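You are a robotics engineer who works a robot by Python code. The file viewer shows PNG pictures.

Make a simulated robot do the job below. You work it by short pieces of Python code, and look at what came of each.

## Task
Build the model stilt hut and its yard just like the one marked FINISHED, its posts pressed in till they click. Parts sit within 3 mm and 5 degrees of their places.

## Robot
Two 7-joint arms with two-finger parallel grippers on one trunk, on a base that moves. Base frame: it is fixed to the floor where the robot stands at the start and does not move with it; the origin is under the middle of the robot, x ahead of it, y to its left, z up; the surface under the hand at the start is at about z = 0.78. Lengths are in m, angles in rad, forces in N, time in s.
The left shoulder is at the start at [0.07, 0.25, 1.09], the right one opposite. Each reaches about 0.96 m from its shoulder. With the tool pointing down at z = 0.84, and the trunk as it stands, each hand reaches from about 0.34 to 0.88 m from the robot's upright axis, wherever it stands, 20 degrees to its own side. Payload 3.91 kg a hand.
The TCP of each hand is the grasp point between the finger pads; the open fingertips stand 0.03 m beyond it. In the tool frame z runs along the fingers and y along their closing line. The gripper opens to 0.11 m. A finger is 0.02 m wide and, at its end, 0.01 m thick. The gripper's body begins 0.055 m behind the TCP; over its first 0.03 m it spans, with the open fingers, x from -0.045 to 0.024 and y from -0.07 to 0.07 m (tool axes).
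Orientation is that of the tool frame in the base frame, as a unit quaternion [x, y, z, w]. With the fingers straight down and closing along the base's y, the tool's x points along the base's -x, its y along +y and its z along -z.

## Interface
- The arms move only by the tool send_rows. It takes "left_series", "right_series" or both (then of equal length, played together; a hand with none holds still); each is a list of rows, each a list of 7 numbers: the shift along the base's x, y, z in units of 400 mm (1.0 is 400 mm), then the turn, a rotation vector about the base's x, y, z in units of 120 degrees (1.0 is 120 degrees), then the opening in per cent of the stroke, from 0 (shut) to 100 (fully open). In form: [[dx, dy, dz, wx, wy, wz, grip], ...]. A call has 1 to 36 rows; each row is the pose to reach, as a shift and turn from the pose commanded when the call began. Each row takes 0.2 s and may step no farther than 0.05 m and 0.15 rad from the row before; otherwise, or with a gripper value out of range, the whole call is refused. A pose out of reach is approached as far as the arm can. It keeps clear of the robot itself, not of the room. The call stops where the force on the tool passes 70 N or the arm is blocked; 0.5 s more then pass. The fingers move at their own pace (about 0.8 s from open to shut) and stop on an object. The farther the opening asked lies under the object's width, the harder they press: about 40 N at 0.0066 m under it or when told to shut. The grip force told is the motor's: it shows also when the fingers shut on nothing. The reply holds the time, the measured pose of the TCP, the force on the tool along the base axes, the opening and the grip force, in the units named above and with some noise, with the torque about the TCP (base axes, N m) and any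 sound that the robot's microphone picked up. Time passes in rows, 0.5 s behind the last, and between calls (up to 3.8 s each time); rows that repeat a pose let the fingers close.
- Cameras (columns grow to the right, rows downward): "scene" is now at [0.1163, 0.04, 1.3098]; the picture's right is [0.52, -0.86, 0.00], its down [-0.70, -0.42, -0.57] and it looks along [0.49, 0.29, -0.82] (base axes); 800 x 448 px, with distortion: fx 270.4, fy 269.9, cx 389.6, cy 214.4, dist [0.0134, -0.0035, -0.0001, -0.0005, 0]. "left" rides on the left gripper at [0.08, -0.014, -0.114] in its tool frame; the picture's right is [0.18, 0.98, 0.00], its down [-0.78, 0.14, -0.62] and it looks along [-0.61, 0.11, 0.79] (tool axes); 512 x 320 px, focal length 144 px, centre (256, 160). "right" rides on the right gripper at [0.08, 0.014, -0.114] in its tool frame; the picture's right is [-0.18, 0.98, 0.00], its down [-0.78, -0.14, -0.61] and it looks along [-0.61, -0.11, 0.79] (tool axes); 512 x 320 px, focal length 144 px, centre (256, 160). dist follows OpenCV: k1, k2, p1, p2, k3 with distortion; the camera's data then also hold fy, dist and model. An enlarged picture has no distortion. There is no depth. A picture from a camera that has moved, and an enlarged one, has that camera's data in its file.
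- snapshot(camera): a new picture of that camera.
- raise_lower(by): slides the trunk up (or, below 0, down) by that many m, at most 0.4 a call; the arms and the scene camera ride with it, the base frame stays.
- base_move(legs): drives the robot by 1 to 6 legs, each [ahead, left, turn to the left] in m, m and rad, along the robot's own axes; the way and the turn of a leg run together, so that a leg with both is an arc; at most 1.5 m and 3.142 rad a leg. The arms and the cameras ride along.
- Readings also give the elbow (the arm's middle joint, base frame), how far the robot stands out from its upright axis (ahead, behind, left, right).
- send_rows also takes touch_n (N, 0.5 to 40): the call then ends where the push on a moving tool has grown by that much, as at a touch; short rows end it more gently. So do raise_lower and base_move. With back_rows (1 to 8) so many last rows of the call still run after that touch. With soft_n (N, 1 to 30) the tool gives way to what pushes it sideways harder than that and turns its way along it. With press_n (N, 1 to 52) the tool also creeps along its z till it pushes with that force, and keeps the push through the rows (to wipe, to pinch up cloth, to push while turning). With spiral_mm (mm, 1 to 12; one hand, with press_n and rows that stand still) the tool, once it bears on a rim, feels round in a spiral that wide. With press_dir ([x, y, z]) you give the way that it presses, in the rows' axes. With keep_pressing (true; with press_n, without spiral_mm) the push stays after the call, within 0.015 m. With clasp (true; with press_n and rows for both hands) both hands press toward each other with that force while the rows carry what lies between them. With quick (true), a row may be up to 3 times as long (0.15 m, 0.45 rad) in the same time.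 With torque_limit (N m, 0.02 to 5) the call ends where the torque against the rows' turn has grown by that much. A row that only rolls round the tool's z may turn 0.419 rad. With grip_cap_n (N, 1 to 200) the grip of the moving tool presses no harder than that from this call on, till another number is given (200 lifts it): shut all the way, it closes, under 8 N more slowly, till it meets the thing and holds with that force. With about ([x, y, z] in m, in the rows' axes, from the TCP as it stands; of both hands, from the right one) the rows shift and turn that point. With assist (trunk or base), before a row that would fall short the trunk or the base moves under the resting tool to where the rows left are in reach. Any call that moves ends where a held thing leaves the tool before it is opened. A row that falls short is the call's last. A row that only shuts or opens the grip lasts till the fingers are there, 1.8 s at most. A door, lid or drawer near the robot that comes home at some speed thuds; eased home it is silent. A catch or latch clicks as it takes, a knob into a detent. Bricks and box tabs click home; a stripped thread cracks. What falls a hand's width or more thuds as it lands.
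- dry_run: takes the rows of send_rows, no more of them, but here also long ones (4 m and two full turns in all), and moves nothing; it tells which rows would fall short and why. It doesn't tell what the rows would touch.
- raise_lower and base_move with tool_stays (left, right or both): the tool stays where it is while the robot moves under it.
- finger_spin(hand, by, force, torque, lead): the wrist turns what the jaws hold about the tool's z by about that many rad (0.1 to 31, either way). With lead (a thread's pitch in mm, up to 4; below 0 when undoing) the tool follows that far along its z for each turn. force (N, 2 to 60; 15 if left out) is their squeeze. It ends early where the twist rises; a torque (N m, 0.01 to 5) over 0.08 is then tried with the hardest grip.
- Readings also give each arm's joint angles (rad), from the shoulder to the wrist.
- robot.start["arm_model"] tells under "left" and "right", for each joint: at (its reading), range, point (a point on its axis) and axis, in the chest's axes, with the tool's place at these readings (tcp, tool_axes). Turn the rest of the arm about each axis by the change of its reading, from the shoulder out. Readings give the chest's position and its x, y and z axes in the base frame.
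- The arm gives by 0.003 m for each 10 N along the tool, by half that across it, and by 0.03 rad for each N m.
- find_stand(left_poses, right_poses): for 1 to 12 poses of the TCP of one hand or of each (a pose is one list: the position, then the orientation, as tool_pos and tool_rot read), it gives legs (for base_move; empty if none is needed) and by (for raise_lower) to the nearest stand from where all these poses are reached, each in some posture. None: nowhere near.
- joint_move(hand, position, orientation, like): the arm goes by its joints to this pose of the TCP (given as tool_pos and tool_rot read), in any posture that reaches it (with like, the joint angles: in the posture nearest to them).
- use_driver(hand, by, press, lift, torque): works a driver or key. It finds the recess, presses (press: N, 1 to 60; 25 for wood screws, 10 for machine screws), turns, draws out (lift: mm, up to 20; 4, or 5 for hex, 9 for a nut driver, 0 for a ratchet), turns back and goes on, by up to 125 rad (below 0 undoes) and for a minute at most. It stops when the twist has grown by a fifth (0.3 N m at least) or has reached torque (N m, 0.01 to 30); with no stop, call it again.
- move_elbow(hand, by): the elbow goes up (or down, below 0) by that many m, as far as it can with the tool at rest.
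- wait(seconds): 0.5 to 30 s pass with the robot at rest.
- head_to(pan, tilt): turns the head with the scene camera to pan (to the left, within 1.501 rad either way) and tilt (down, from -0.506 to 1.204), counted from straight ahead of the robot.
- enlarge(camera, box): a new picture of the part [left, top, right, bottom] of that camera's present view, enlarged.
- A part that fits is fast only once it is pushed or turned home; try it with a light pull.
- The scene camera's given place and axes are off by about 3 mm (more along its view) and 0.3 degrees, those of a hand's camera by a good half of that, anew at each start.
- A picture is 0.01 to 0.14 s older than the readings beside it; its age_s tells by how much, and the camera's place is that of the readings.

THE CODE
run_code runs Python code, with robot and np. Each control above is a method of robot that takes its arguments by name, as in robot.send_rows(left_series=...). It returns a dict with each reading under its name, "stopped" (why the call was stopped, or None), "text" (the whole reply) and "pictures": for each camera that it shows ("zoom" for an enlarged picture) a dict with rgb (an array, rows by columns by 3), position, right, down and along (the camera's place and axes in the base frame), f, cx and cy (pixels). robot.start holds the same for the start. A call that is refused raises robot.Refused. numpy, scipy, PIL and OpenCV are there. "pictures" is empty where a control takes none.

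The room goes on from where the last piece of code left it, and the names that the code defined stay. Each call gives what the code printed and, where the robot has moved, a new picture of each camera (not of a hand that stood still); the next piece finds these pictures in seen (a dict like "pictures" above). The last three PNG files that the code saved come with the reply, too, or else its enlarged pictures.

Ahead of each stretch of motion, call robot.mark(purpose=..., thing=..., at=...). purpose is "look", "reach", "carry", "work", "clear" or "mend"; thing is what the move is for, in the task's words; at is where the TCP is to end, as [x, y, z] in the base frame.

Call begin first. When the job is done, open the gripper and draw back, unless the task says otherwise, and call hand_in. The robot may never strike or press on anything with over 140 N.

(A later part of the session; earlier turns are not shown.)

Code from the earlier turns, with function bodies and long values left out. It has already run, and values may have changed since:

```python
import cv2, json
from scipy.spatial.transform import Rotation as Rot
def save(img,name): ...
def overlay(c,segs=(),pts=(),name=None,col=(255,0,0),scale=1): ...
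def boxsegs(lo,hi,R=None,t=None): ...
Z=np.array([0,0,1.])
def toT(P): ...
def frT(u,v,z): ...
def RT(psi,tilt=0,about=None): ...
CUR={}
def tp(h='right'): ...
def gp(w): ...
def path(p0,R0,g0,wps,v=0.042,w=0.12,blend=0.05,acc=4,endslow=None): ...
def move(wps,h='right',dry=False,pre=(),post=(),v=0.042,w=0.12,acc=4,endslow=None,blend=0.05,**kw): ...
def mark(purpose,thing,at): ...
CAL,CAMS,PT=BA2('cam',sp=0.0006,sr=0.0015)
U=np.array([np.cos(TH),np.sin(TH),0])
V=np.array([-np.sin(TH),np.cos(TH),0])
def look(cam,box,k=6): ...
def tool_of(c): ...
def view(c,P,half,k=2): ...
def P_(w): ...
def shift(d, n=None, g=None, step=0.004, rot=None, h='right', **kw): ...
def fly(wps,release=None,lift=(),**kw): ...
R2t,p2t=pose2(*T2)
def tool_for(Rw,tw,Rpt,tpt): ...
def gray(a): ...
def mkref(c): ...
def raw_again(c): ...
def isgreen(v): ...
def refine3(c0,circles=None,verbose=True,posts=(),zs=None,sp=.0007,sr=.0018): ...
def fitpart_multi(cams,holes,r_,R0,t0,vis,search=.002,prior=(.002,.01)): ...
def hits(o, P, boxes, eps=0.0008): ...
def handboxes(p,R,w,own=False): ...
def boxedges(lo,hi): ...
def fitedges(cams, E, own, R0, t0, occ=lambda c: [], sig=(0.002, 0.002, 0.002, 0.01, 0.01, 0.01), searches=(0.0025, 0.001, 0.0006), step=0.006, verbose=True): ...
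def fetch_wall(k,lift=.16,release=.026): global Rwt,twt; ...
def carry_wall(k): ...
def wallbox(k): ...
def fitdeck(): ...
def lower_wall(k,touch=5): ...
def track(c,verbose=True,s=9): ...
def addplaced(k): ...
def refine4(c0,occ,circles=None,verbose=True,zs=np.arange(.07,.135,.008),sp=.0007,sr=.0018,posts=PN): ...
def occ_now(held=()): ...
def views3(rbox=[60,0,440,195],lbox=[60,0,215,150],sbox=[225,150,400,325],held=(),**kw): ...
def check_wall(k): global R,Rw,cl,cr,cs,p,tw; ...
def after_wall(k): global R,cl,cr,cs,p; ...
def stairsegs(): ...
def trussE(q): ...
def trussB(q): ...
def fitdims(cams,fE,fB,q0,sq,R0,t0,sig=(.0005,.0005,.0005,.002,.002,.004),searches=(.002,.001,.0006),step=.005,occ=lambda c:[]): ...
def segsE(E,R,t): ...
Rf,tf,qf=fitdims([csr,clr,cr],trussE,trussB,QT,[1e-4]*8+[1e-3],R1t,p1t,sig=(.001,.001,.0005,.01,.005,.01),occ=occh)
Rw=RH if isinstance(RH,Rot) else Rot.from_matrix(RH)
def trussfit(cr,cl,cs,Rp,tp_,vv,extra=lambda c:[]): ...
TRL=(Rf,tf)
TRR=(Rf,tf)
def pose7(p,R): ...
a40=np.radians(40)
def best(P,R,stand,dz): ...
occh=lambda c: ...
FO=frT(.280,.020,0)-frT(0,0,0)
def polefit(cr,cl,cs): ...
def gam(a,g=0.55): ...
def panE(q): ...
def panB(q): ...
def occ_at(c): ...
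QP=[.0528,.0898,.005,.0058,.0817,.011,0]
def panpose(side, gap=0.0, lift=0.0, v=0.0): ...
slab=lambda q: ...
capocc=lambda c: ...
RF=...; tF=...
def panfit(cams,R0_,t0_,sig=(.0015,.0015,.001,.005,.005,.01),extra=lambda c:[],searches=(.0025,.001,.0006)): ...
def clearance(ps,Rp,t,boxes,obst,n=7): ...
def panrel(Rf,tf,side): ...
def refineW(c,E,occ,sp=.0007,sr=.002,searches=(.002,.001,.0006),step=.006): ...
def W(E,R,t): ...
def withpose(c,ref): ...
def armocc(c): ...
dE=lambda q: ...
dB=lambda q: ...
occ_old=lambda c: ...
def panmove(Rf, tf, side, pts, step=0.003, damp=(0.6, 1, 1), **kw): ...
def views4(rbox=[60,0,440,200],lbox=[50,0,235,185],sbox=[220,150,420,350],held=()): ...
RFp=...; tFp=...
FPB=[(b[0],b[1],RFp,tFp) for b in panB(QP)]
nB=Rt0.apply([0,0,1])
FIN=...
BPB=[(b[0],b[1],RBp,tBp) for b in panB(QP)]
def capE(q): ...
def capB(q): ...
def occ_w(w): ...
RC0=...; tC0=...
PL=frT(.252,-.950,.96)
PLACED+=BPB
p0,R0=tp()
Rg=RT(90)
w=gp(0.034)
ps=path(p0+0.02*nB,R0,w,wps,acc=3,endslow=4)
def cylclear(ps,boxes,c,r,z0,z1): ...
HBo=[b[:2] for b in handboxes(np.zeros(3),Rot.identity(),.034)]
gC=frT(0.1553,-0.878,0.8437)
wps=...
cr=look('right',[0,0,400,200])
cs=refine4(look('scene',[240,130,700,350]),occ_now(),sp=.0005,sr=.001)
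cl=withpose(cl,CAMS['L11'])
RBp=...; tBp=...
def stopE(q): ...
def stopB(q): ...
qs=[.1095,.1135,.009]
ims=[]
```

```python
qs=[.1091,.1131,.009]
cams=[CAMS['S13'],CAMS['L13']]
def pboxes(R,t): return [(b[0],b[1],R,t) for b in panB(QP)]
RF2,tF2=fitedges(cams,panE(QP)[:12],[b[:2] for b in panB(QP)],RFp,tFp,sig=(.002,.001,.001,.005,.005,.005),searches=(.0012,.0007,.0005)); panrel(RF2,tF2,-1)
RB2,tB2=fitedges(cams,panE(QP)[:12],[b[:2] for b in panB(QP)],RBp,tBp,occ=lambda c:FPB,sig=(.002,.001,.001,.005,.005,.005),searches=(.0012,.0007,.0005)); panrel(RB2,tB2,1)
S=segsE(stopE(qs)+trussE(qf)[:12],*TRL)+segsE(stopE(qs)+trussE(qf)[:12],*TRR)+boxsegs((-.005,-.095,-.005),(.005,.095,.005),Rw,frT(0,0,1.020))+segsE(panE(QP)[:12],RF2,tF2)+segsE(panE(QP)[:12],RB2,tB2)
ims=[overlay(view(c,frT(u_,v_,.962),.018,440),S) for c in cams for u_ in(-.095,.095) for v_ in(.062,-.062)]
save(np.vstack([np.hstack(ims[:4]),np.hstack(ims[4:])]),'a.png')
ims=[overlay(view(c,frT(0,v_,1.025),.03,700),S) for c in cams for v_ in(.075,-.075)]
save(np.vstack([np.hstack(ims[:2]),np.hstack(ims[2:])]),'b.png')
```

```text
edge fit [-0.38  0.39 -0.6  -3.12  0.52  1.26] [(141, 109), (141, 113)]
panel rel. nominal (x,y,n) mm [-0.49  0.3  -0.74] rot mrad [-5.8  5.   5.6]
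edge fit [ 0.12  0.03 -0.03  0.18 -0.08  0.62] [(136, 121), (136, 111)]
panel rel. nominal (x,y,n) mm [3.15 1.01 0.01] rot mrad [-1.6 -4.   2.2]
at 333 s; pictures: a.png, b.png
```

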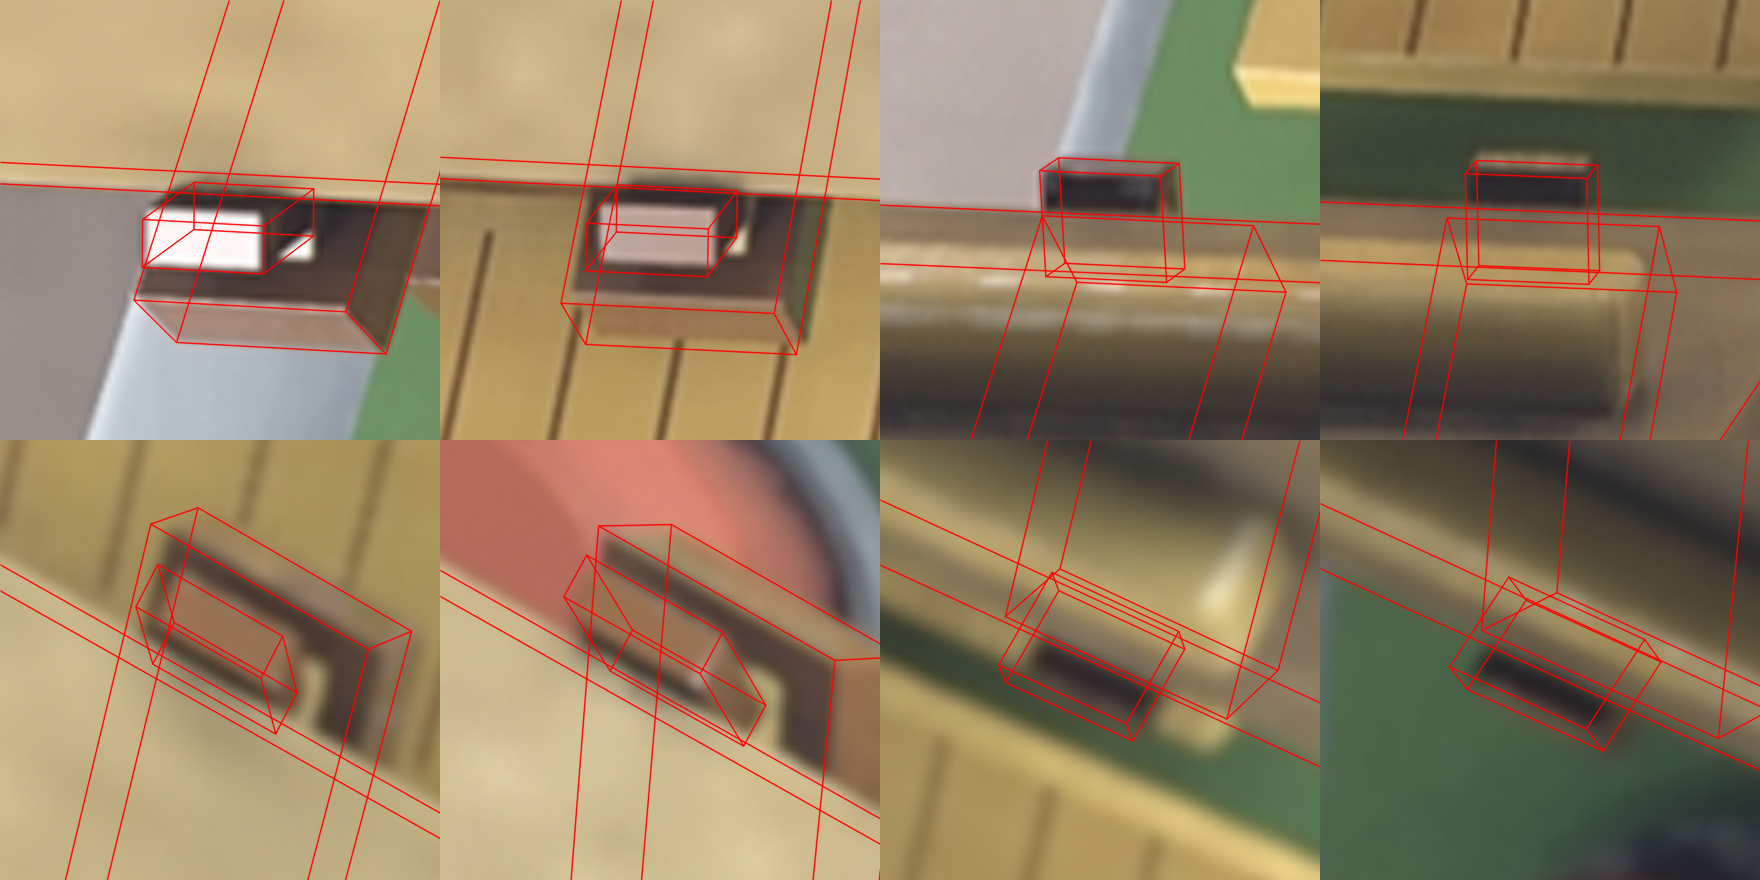

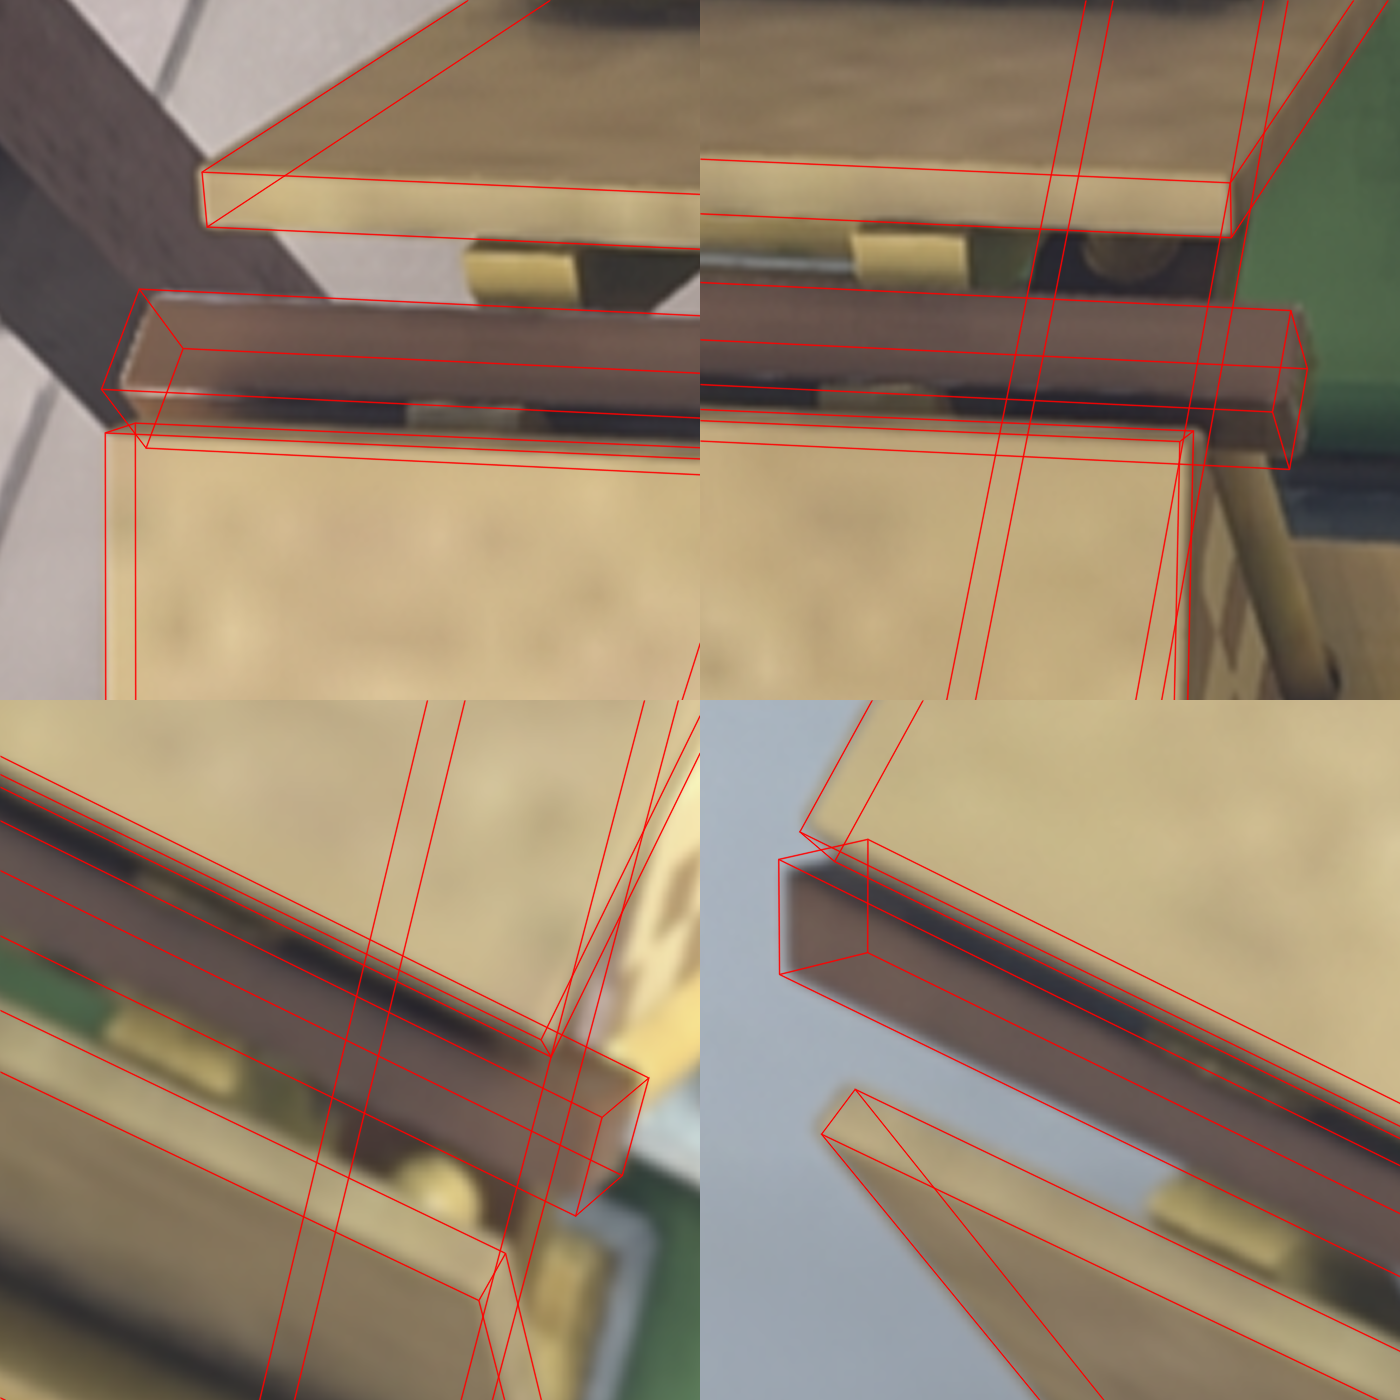

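```python
cr,cs=CAMS['R13'],CAMS['S13']
p,R=tp(); pt,Rt_=tool_of(cr)
occh=lambda c:handboxes(p,R,CUR['right_width'],c['cam']=='right')
def capE2(q):
    Wf,L,t,bx,b1,Lb,a=q; E=[]
    for s in(-1,1):
        d=np.array([s*np.cos(a),0,-np.sin(a)]); y=np.array([0,L,0])
        E+=[(d*Wf-y,d*Wf+y)]+[(d*.010+k*y,d*Wf+k*y) for k in(-1,1)]
        E+=[(np.array([s*bx,-Lb,b1]),np.array([s*bx,Lb,b1])),(np.array([-bx,s*Lb,b1]),np.array([bx,s*Lb,b1]))]
    return E
QC=[.0485,.0918,.003,.0054,.0100,.0915,a40]
Rf,tf,q=fitdims([cr,cs],capE2,capB,QC,[5e-4,2e-4,1e-5,3e-4,7e-4,3e-4,1e-4],RC0,tC0-[0,0,.0007],sig=(.001,.001,.001,.003,.005,.005),searches=(.002,.001,.0006),occ=occh)
CRp=Rt_.inv()*Rf; CRt=Rt_.inv().apply(tf-pt); print(P_(tf),(CRt*1e3).round(2),CRp.as_matrix().round(4)); QC=list(q)
save(overlay(cr,segsE(capE2(q),Rf,tf))[:,1000:1950],'a.png')
CRp=Rot.from_matrix(np.round(CRp.as_matrix()))
zseat=.955+.0743+.0074*.839+(.005+.003)/np.cos(a40); print('expected seat',zseat)
ph,Rh=tool_for(Rw,frT(0,0,zseat+.012),CRp,CRt); print(P_(ph))
p0,R0=tp()
wps=[(p0+[0,0,0.03],R0,0,0.02),(frT(0.135,-0.80,0.925),R0,0,0.06),(frT(0.0,-0.26,1.125),Rh,0,0.08),(ph+[0,0,.028],Rh,0,0.03),(ph,Rh,0)]
ps=path(p0,R0,0,wps,acc=3,endslow=5); CB=[((-.038,-.092,-.035),(.038,.092,.01))]
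print([tuple(round(float(x)) for x in P_(p[0])) for p in ps]); print(cylclear(ps,HBo,PL,.038,.945,.985)); print(cylclear([(p+R.apply(CRt),R*CRp,0) for p,R,g in ps],CB,PL,.008,.8,.985))
print([round(1e3*(p+R.apply(CRt))[2]-35) for p,R,g in ps])
move(wps,dry=True,acc=3,endslow=5);
```

```text
fit [-1.76 -0.72 -0.27  0.75 -0.97 -0.66] dims [ 48.05  92.61   3.     6.23  10.01  92.55 698.13] [(112, 110), (107, 97)]
(np.float64(153.5), np.float64(-887.2), np.float64(814.5)) [ 6.49  0.08 28.91] [[-0.0013 -1.      0.0016]
 [-0.9999  0.0013  0.0108]
 [-0.0108 -0.0016 -0.9999]]
expected seat 1.045951858314658
(np.float64(0.1), np.float64(6.5), np.float64(1086.9))
[(154, -880, 858), (151, -868, 882), (143, -834, 904), (134, -798, 923), (125, -761, 939), (116, -723, 954), (106, -685, 968), (97, -647, 982), (87, -609, 996), (78, -571, 1010), (68, -533, 1024), (59, -496, 1038), (49, -458, 1052), (40, -420, 1066), (30, -382, 1080), (21, -344, 1094), (12, -306, 1107), (6, -266, 1116), (2, -225, 1121), (0, -183, 1122), (0, -142, 1120), (0, -100, 1119), (0, -59, 1117), (0, -26, 1116), (0, -2, 1109), (0, 6, 1095), (0, 6, 1087)]
[18, 29, 61, 86, 117, 151, 187, 225, 264, 304, 344, 384, 424, 465, 506, 547, 587, 627, 666, 703, 739, 776, 814, 844, 864, 867, 866]
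[52, 55, 66, 88, 119, 154, 190, 228, 266, 304, 342, 380, 419, 458, 497, 537, 577, 617, 658, 697, 737, 776, 816, 848, 870, 877, 877]
[795, 818, 840, 859, 875, 890, 904, 918, 932, 946, 960, 974, 988, 1002, 1016, 1030, 1043, 1052, 1057, 1058, 1057, 1055, 1053, 1052, 1045, 1031, 1023]
27 rows: every row is in reach
at 333 s; pictures: scene, a.png
```

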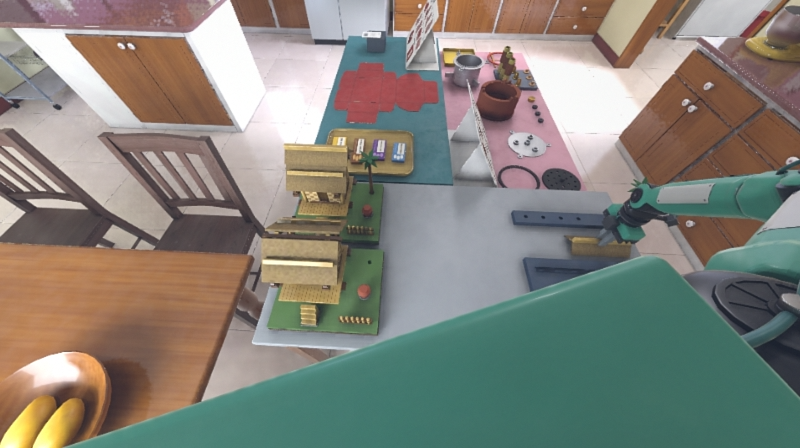

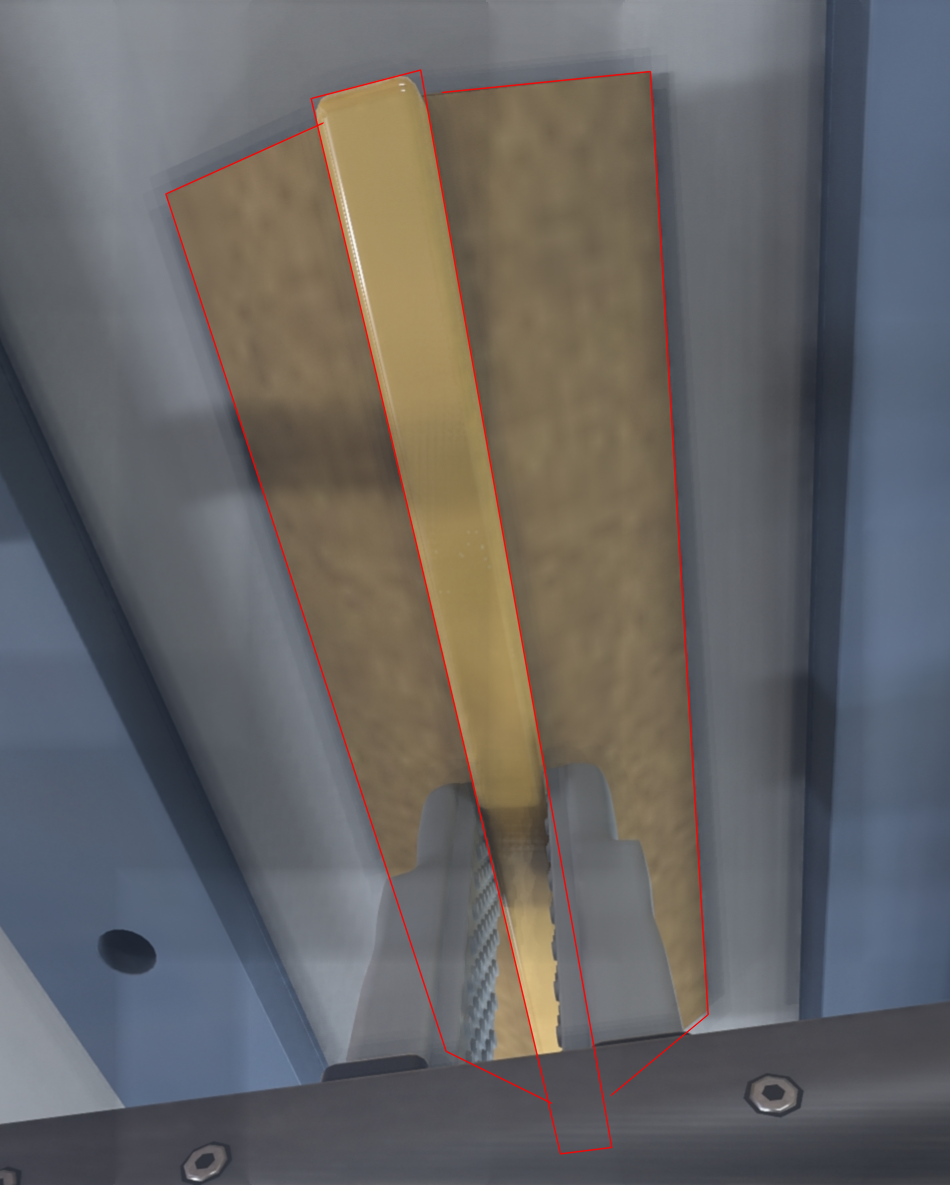

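```python
mark('carry','ridge cap',ph)
r=fly(wps,endslow=5)
HELD=[(lo,hi,CRp*Rb,CRt+CRp.apply(tb)) for lo,hi,Rb,tb in capB(QC)]
o=occ_now(HELD); oc=lambda c:o(c)+armocc(c)
cr0=look('right',[0,0,440,260]); cs=refine4(look('scene',[220,130,420,350]),oc,sp=.0005,sr=.001); cl=withpose(look('left',[50,0,235,185]),CAMS['L11'])
cr=refine4(cr0,oc); CAMS['R14'],CAMS['S14'],CAMS['L14']=cr,cs,cl
p,R=tp(); pt,Rt_=tool_of(cr); occh=lambda c:handboxes(p,R,CUR['right_width'],c['cam']=='right')+armocc(c)
Rf,tf,q=fitdims([cr,cs,cl],capE2,capB,QC,[3e-4,3e-4,1e-5,3e-4,3e-4,3e-4,1e-4],Rt_*CRp,pt+Rt_.apply(CRt),sig=(.001,.001,.001,.005,.01,.005),searches=(.0015,.001,.0006),occ=occh)
print('cap',(toT(tf)*1e3).round(2),((Rw.inv()*Rf).as_rotvec()*1e3).round(1))
S=segsE(capE2(q),Rf,tf)
save(np.hstack([overlay(view(c,frT(0,0,1.03),.125,800),S) for c in(cs,cl)]),'a.png')
save(overlay(cr,S+segsE(panE(QP),*panpose(-1,gap=-.0013))+segsE(panE(QP),*panpose(1,gap=-.0013))+segsE(stopE(qs)+trussE(qf)[:12],Rw,frT(0,-.062,.955))+segsE(stopE(qs)+trussE(qf)[:12],Rw,frT(0,.062,.955)))[:1200,650:2300],'b.png')
```

```text
27 rows: every row is in reach
t 339.9 stopped None | T [   0.4    6.4 1086. ] psi 89.91 zdir [ 0.0033  0.0054 -1.    ] | F [0.1, 0.4, -0.2] M [0.01, 0.02, -0.01] w 0.0111 gf 39.8
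   q [1.503, 0.113, -1.731, 1.644, 1.482, -1.405, 0.325] elbow [  94. -350. 1338.] ["right joints allow a turn about the tool's z of: [2.618, -3.316]"]
refine scene edges 42 other 2 [ 0.04  0.35 -0.71  0.36  0.17  0.05] inl 44 med px 0.12
refine right edges 21 other 2 [ 0.46 -0.39  0.67 -0.8  -0.64  0.14] inl 23 med px 0.05
fit [-0.03 -0.19  0.13  3.58 -9.75  0.69] dims [ 48.07  92.29   3.     6.19  10.43  92.15 698.13] [(106, 100), (114, 106), (106, 85)]
cap [   0.52   -0.48 1057.27] [  7.3 -13.9   0. ]
at 340 s; pictures: scene, right, a.png, b.png
```

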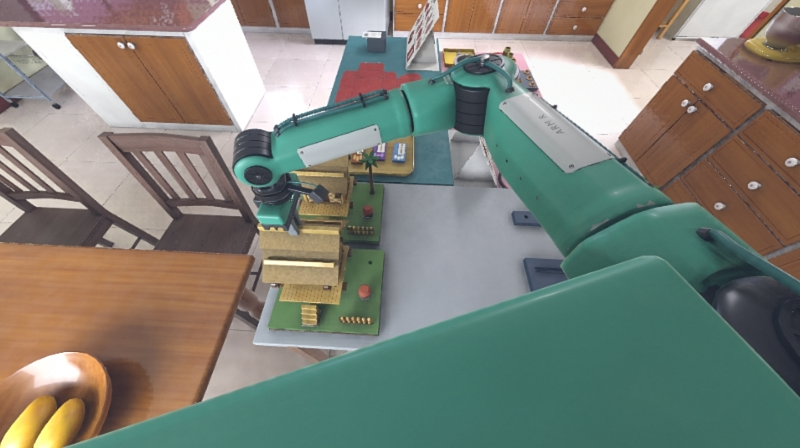

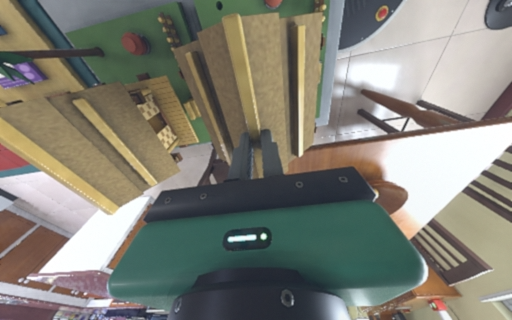

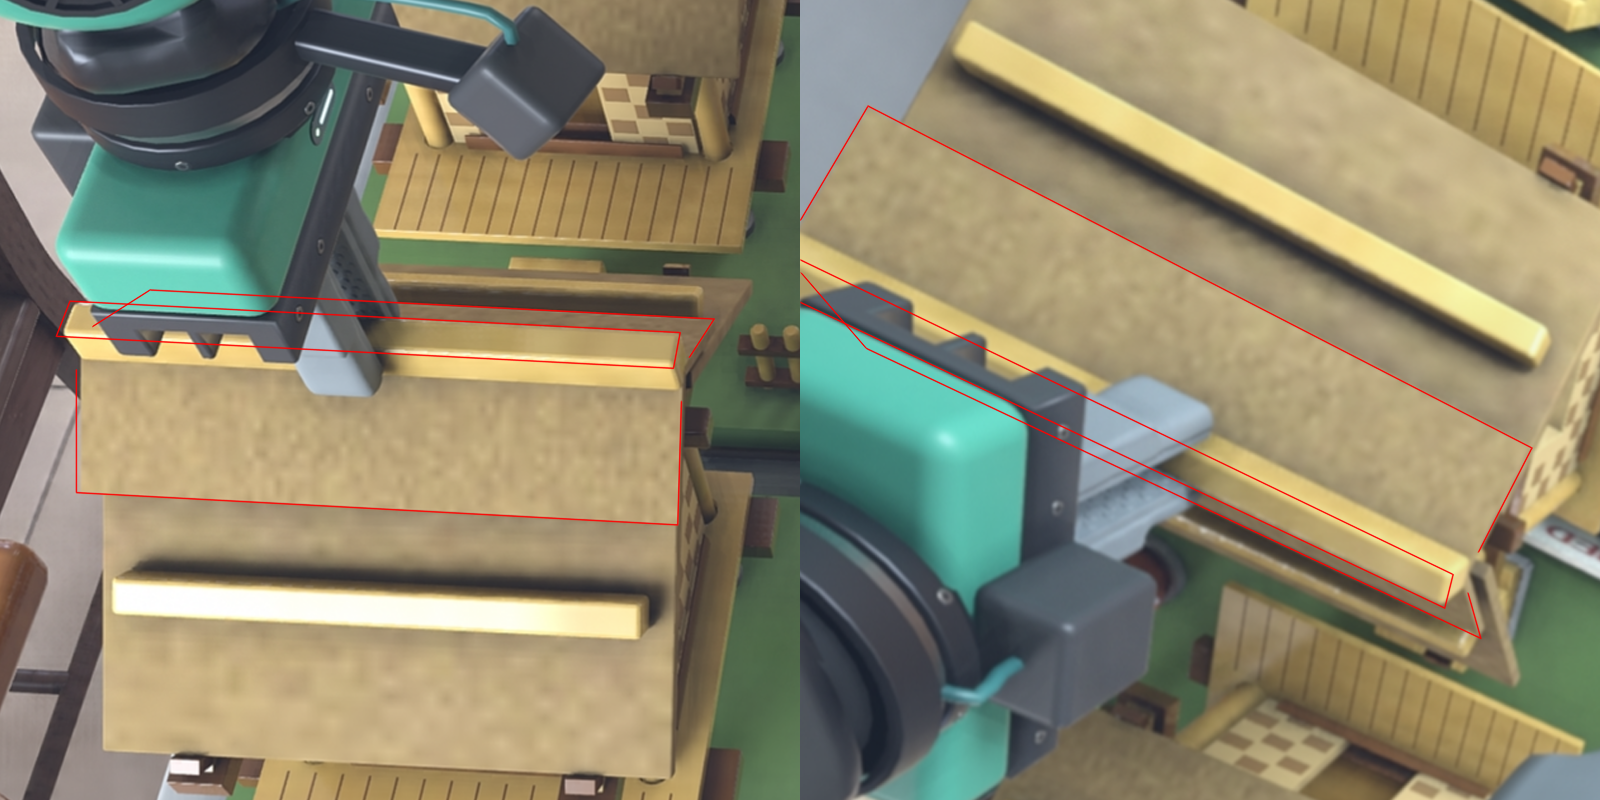

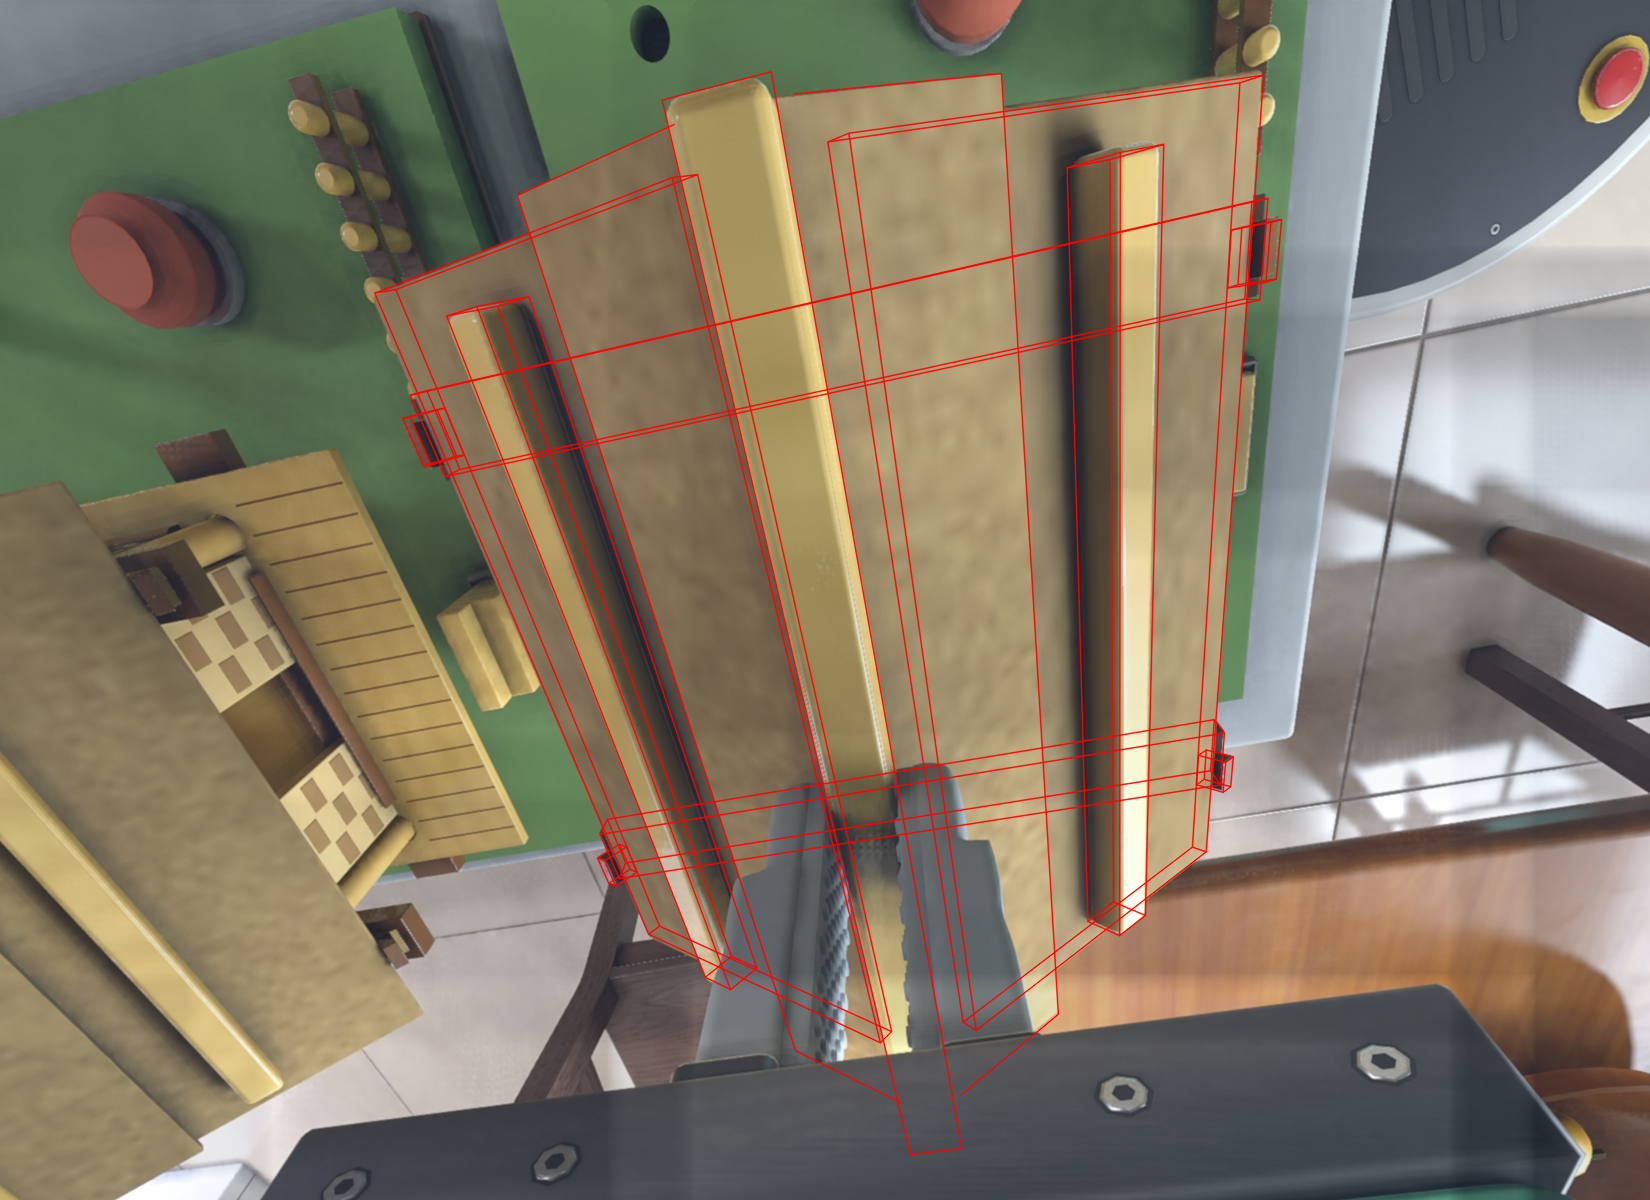

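```python
CAPN=[(lo,hi,Rf*Rb,tf+Rf.apply(tb)) for lo,hi,Rb,tb in capB(QC)]; capnow=(Rf,tf)
topE=[e_ for e_ in panE(QP)[:12] if min(e_[0][2],e_[1][2])>-1e-6]
for side in(-1,1):
    for cams in([cr,cs,cl],[cr]):
        Rq,tq=fitedges(cams,topE+[e_ for e_ in panE(QP)[12:] if min(e_[0][2],e_[1][2])>.005 and abs(e_[0][1]-e_[1][1])>.1][:0],[b[:2] for b in panB(QP)],*panpose(side,gap=-.0013),occ=lambda c:occh(c)+CAPN,sig=(.002,.001,.0003,.002,.002,.005),searches=(.0012,.0007,.0005),step=.004); panrel(Rq,tq,side)
# the model: trusses' tie ends and the panel's lower edge, same cameras
endE=[e_ for e_ in boxedges((-.0997,-.0089,-.0098),(-.085,.0089,0)) if not(e_[0][0]>-.09 and e_[1][0]>-.09)]
mcams=[cr,CAMS['R10'],CAMS['S4'],CAMS['S2'],CAMS['S12'],CAMS['L2'],CAMS['L4'],CAMS['L0']]
E=[(A+[0,s*.062,0],B+[0,s*.062,0]) for A,B in endE for s in(-1,1)]
own=[((-.1,s*.062-.009,-.0098),(.1,s*.062+.009,0)) for s in(-1,1)]
FP=pboxes(RF,tF)+[(lo,hi,Rw*Rb,frT(0,s*.062,.955)+FO+Rw.apply(tb)) for lo,hi,Rb,tb in stopB(qs)[2:] for s in(-1,1)]
Rm,tm=fitedges(mcams,E,own,Rw,frT(0,0,.955)+FO,occ=lambda c:occ_at(c)+FP,sig=(.002,.001,.001,.001,.0001,.002),searches=(.0012,.0007,.0005),step=.003)
print('model truss pair at',(toT(tm)*1e3).round(2))
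FO2=tm-frT(0,0,.955); Rn,tn=panpose(-1,gap=0)
Rq,tq=fitedges(mcams,[e_ for e_ in topE if min(e_[0][0],e_[1][0])<0],[b[:2] for b in panB(QP)],Rn,tn+FO2,occ=lambda c:occ_at(c)+[((.012,-.1,-.001),(.07,.1,.02),Rn,tn+FO2)],sig=(.002,.001,.0005,.001,.001,.002),searches=(.0012,.0007,.0005),step=.004); panrel(Rq,tq-FO2,-1)
S=segsE(panE(QP)[:12],Rq,tq)+[s_ for s in(-1,1) for s_ in segsE(stopE(qs)+trussE(qf)[:12],Rm,tm+Rm.apply([0,s*.062,0]))]
ims=[overlay(view(c,frT(-.093,-.062,.962)+FO2,.018,440),S) for c in mcams]
save(np.vstack([np.hstack(ims[:4]),np.hstack(ims[4:])]),'a.png')
```

```text
edge fit [ 1.28 -0.39  0.42  0.78  6.16  4.04] [(75, 66), (84, 77), (84, 78)]
panel rel. nominal (x,y,n) mm [-0.02 -0.39  0.42] rot mrad [0.8 6.2 4. ]
edge fit [ 0.96 -0.15  0.54 -0.14  0.62  7.3 ] [(75, 72)]
panel rel. nominal (x,y,n) mm [-0.34 -0.15  0.54] rot mrad [-0.1  0.6  7.3]
edge fit [-0.69  0.31  0.99 -2.08 -0.    3.4 ] [(66, 64), (58, 56), (56, 56)]
panel rel. nominal (x,y,n) mm [0.61 0.31 0.99] rot mrad [-2.1 -0.   3.4]
edge fit [-0.69  0.32  0.96 -2.28 -0.24  3.38] [(66, 64)]
panel rel. nominal (x,y,n) mm [0.61 0.32 0.96] rot mrad [-2.3 -0.2  3.4]
edge fit [ 2.13 -0.02 -0.16  0.36  0.    0.31] [(50, 43), (50, 46), (54, 52), (51, 48), (54, 51), (38, 34), (36, 31), (45, 43)]
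model truss pair at [282.13  19.98 954.84]
edge fit [-0.45 -0.2   1.18 -0.46 -4.79  0.54] [(68, 63), (54, 24), (76, 58), (73, 61), (76, 74), (73, 73), (54, 29), (71, 69)]
panel rel. nominal (x,y,n) mm [-0.45 -0.2   1.18] rot mrad [-0.5 -4.8  0.5]
at 340 s; pictures: a.png
```

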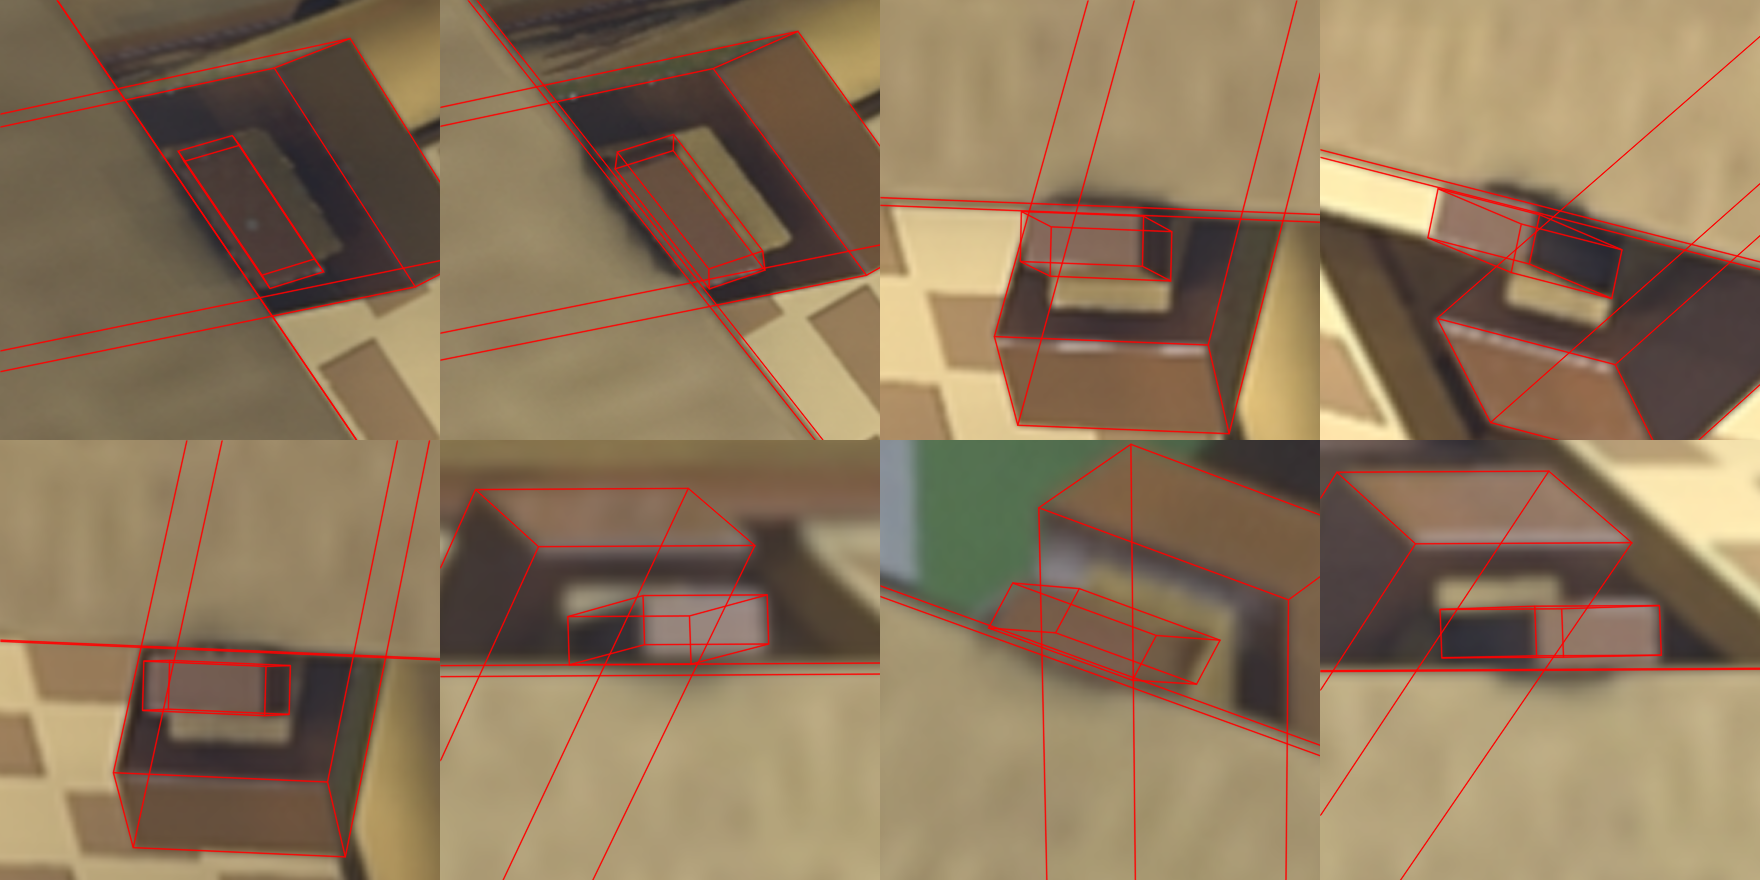

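```python
p,R=tp()
mark('carry','ridge cap',p-0.011*Z)
r=shift([[0,0.0003,-0.004],[0,0.0003,-0.0145]],step=0.0035,rot=-0.005*U+0.006*V,touch_n=4)
o=occ_now(HELD); oc=lambda c:o(c)+armocc(c)
cr=refine4(look('right',[0,0,440,260]),oc); cs=refine4(look('scene',[220,130,720,350]),oc,sp=.0005,sr=.001); cl=withpose(look('left',[50,0,235,185]),CAMS['L11'])
CAMS['R15'],CAMS['S15'],CAMS['L15']=cr,cs,cl
p,R=tp(); pt,Rt_=tool_of(cr); occh=lambda c:handboxes(p,R,CUR['right_width'],c['cam']=='right')+armocc(c)
Rf,tf,q=fitdims([cr,cs,cl],capE2,capB,QC,[3e-4,3e-4,1e-5,3e-4,3e-4,3e-4,1e-4],Rt_*CRp,pt+Rt_.apply(CRt),sig=(.001,.001,.001,.005,.01,.005),searches=(.0015,.001,.0006),occ=occh)
print('cap',(toT(tf)*1e3).round(2),((Rw.inv()*Rf).as_rotvec()*1e3).round(1))
Rm_,tm_,qm=fitdims([CAMS[k] for k in ['S4','S2','R10','R14','L2','L0','S12']],capE2,capB,q,[1e-5]*7,Rw,frT(0,0,1.048)+FO2,sig=(.001,.001,.002,.002,.002,.002),searches=(.002,.001,.0006),occ=occ_at); print('model cap',(toT(tm_-FO2)*1e3).round(2))
S=segsE(capE2(q),Rf,tf)
save(np.hstack([overlay(view(c,frT(0,0,1.03),.125,800),S) for c in(cs,cl)]),'a.png'); save(cs['rgb'][:900,1900:],'b.png')
```

```text
t 341.5 stopped stopped in row 5 (right hand): the force on the tool changed by as much as was asked; the commanded pose now lies on the row's line, as far along as the tool got | T [   0.8    7.8 1076.5] psi 89.82 zdir [-0.0046 -0.0038 -1.    ] | F [0.2, -0.4, 0.2] M [0.04, -0.01, 0.03] w 0.0111 gf 39.6
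   q [1.489, 0.108, -1.737, 1.628, 1.48, -1.403, 0.316] elbow [  95. -347. 1334.] ["right joints allow a turn about the tool's z of: [2.618, -3.316]", "stopped in row 5 (right hand): the force on the tool changed by as much as was asked; the commanded pose now lies on the row's line, as far along as the tool got"]
refine right edges 20 other 2 [ 0.22 -0.24  2.13 -0.87  0.    1.31] inl 22 med px 0.07
refine scene edges 42 other 2 [ 0.05  0.33 -0.54  0.36  0.14 -0.08] inl 43 med px 0.11
fit [ 0.05 -0.79 -0.42  2.43 -9.34  0.4 ] dims [ 48.28  91.73   3.     6.23  10.09  91.69 698.13] [(105, 100), (112, 101), (108, 77)]
cap [   0.31   -0.01 1048.88] [-2.7 -3.6  0. ]
fit [ -0.7   -0.38   1.16   0.72 -10.62   1.65] dims [ 47.93  91.73   3.     6.64  10.09  91.69 698.13] [(133, 131), (133, 130), (87, 61), (111, 87), (131, 131), (127, 126), (135, 128)]
model cap [  -0.7    -0.38 1049.16]
at 341 s; pictures: scene, right, a.png, b.png
```

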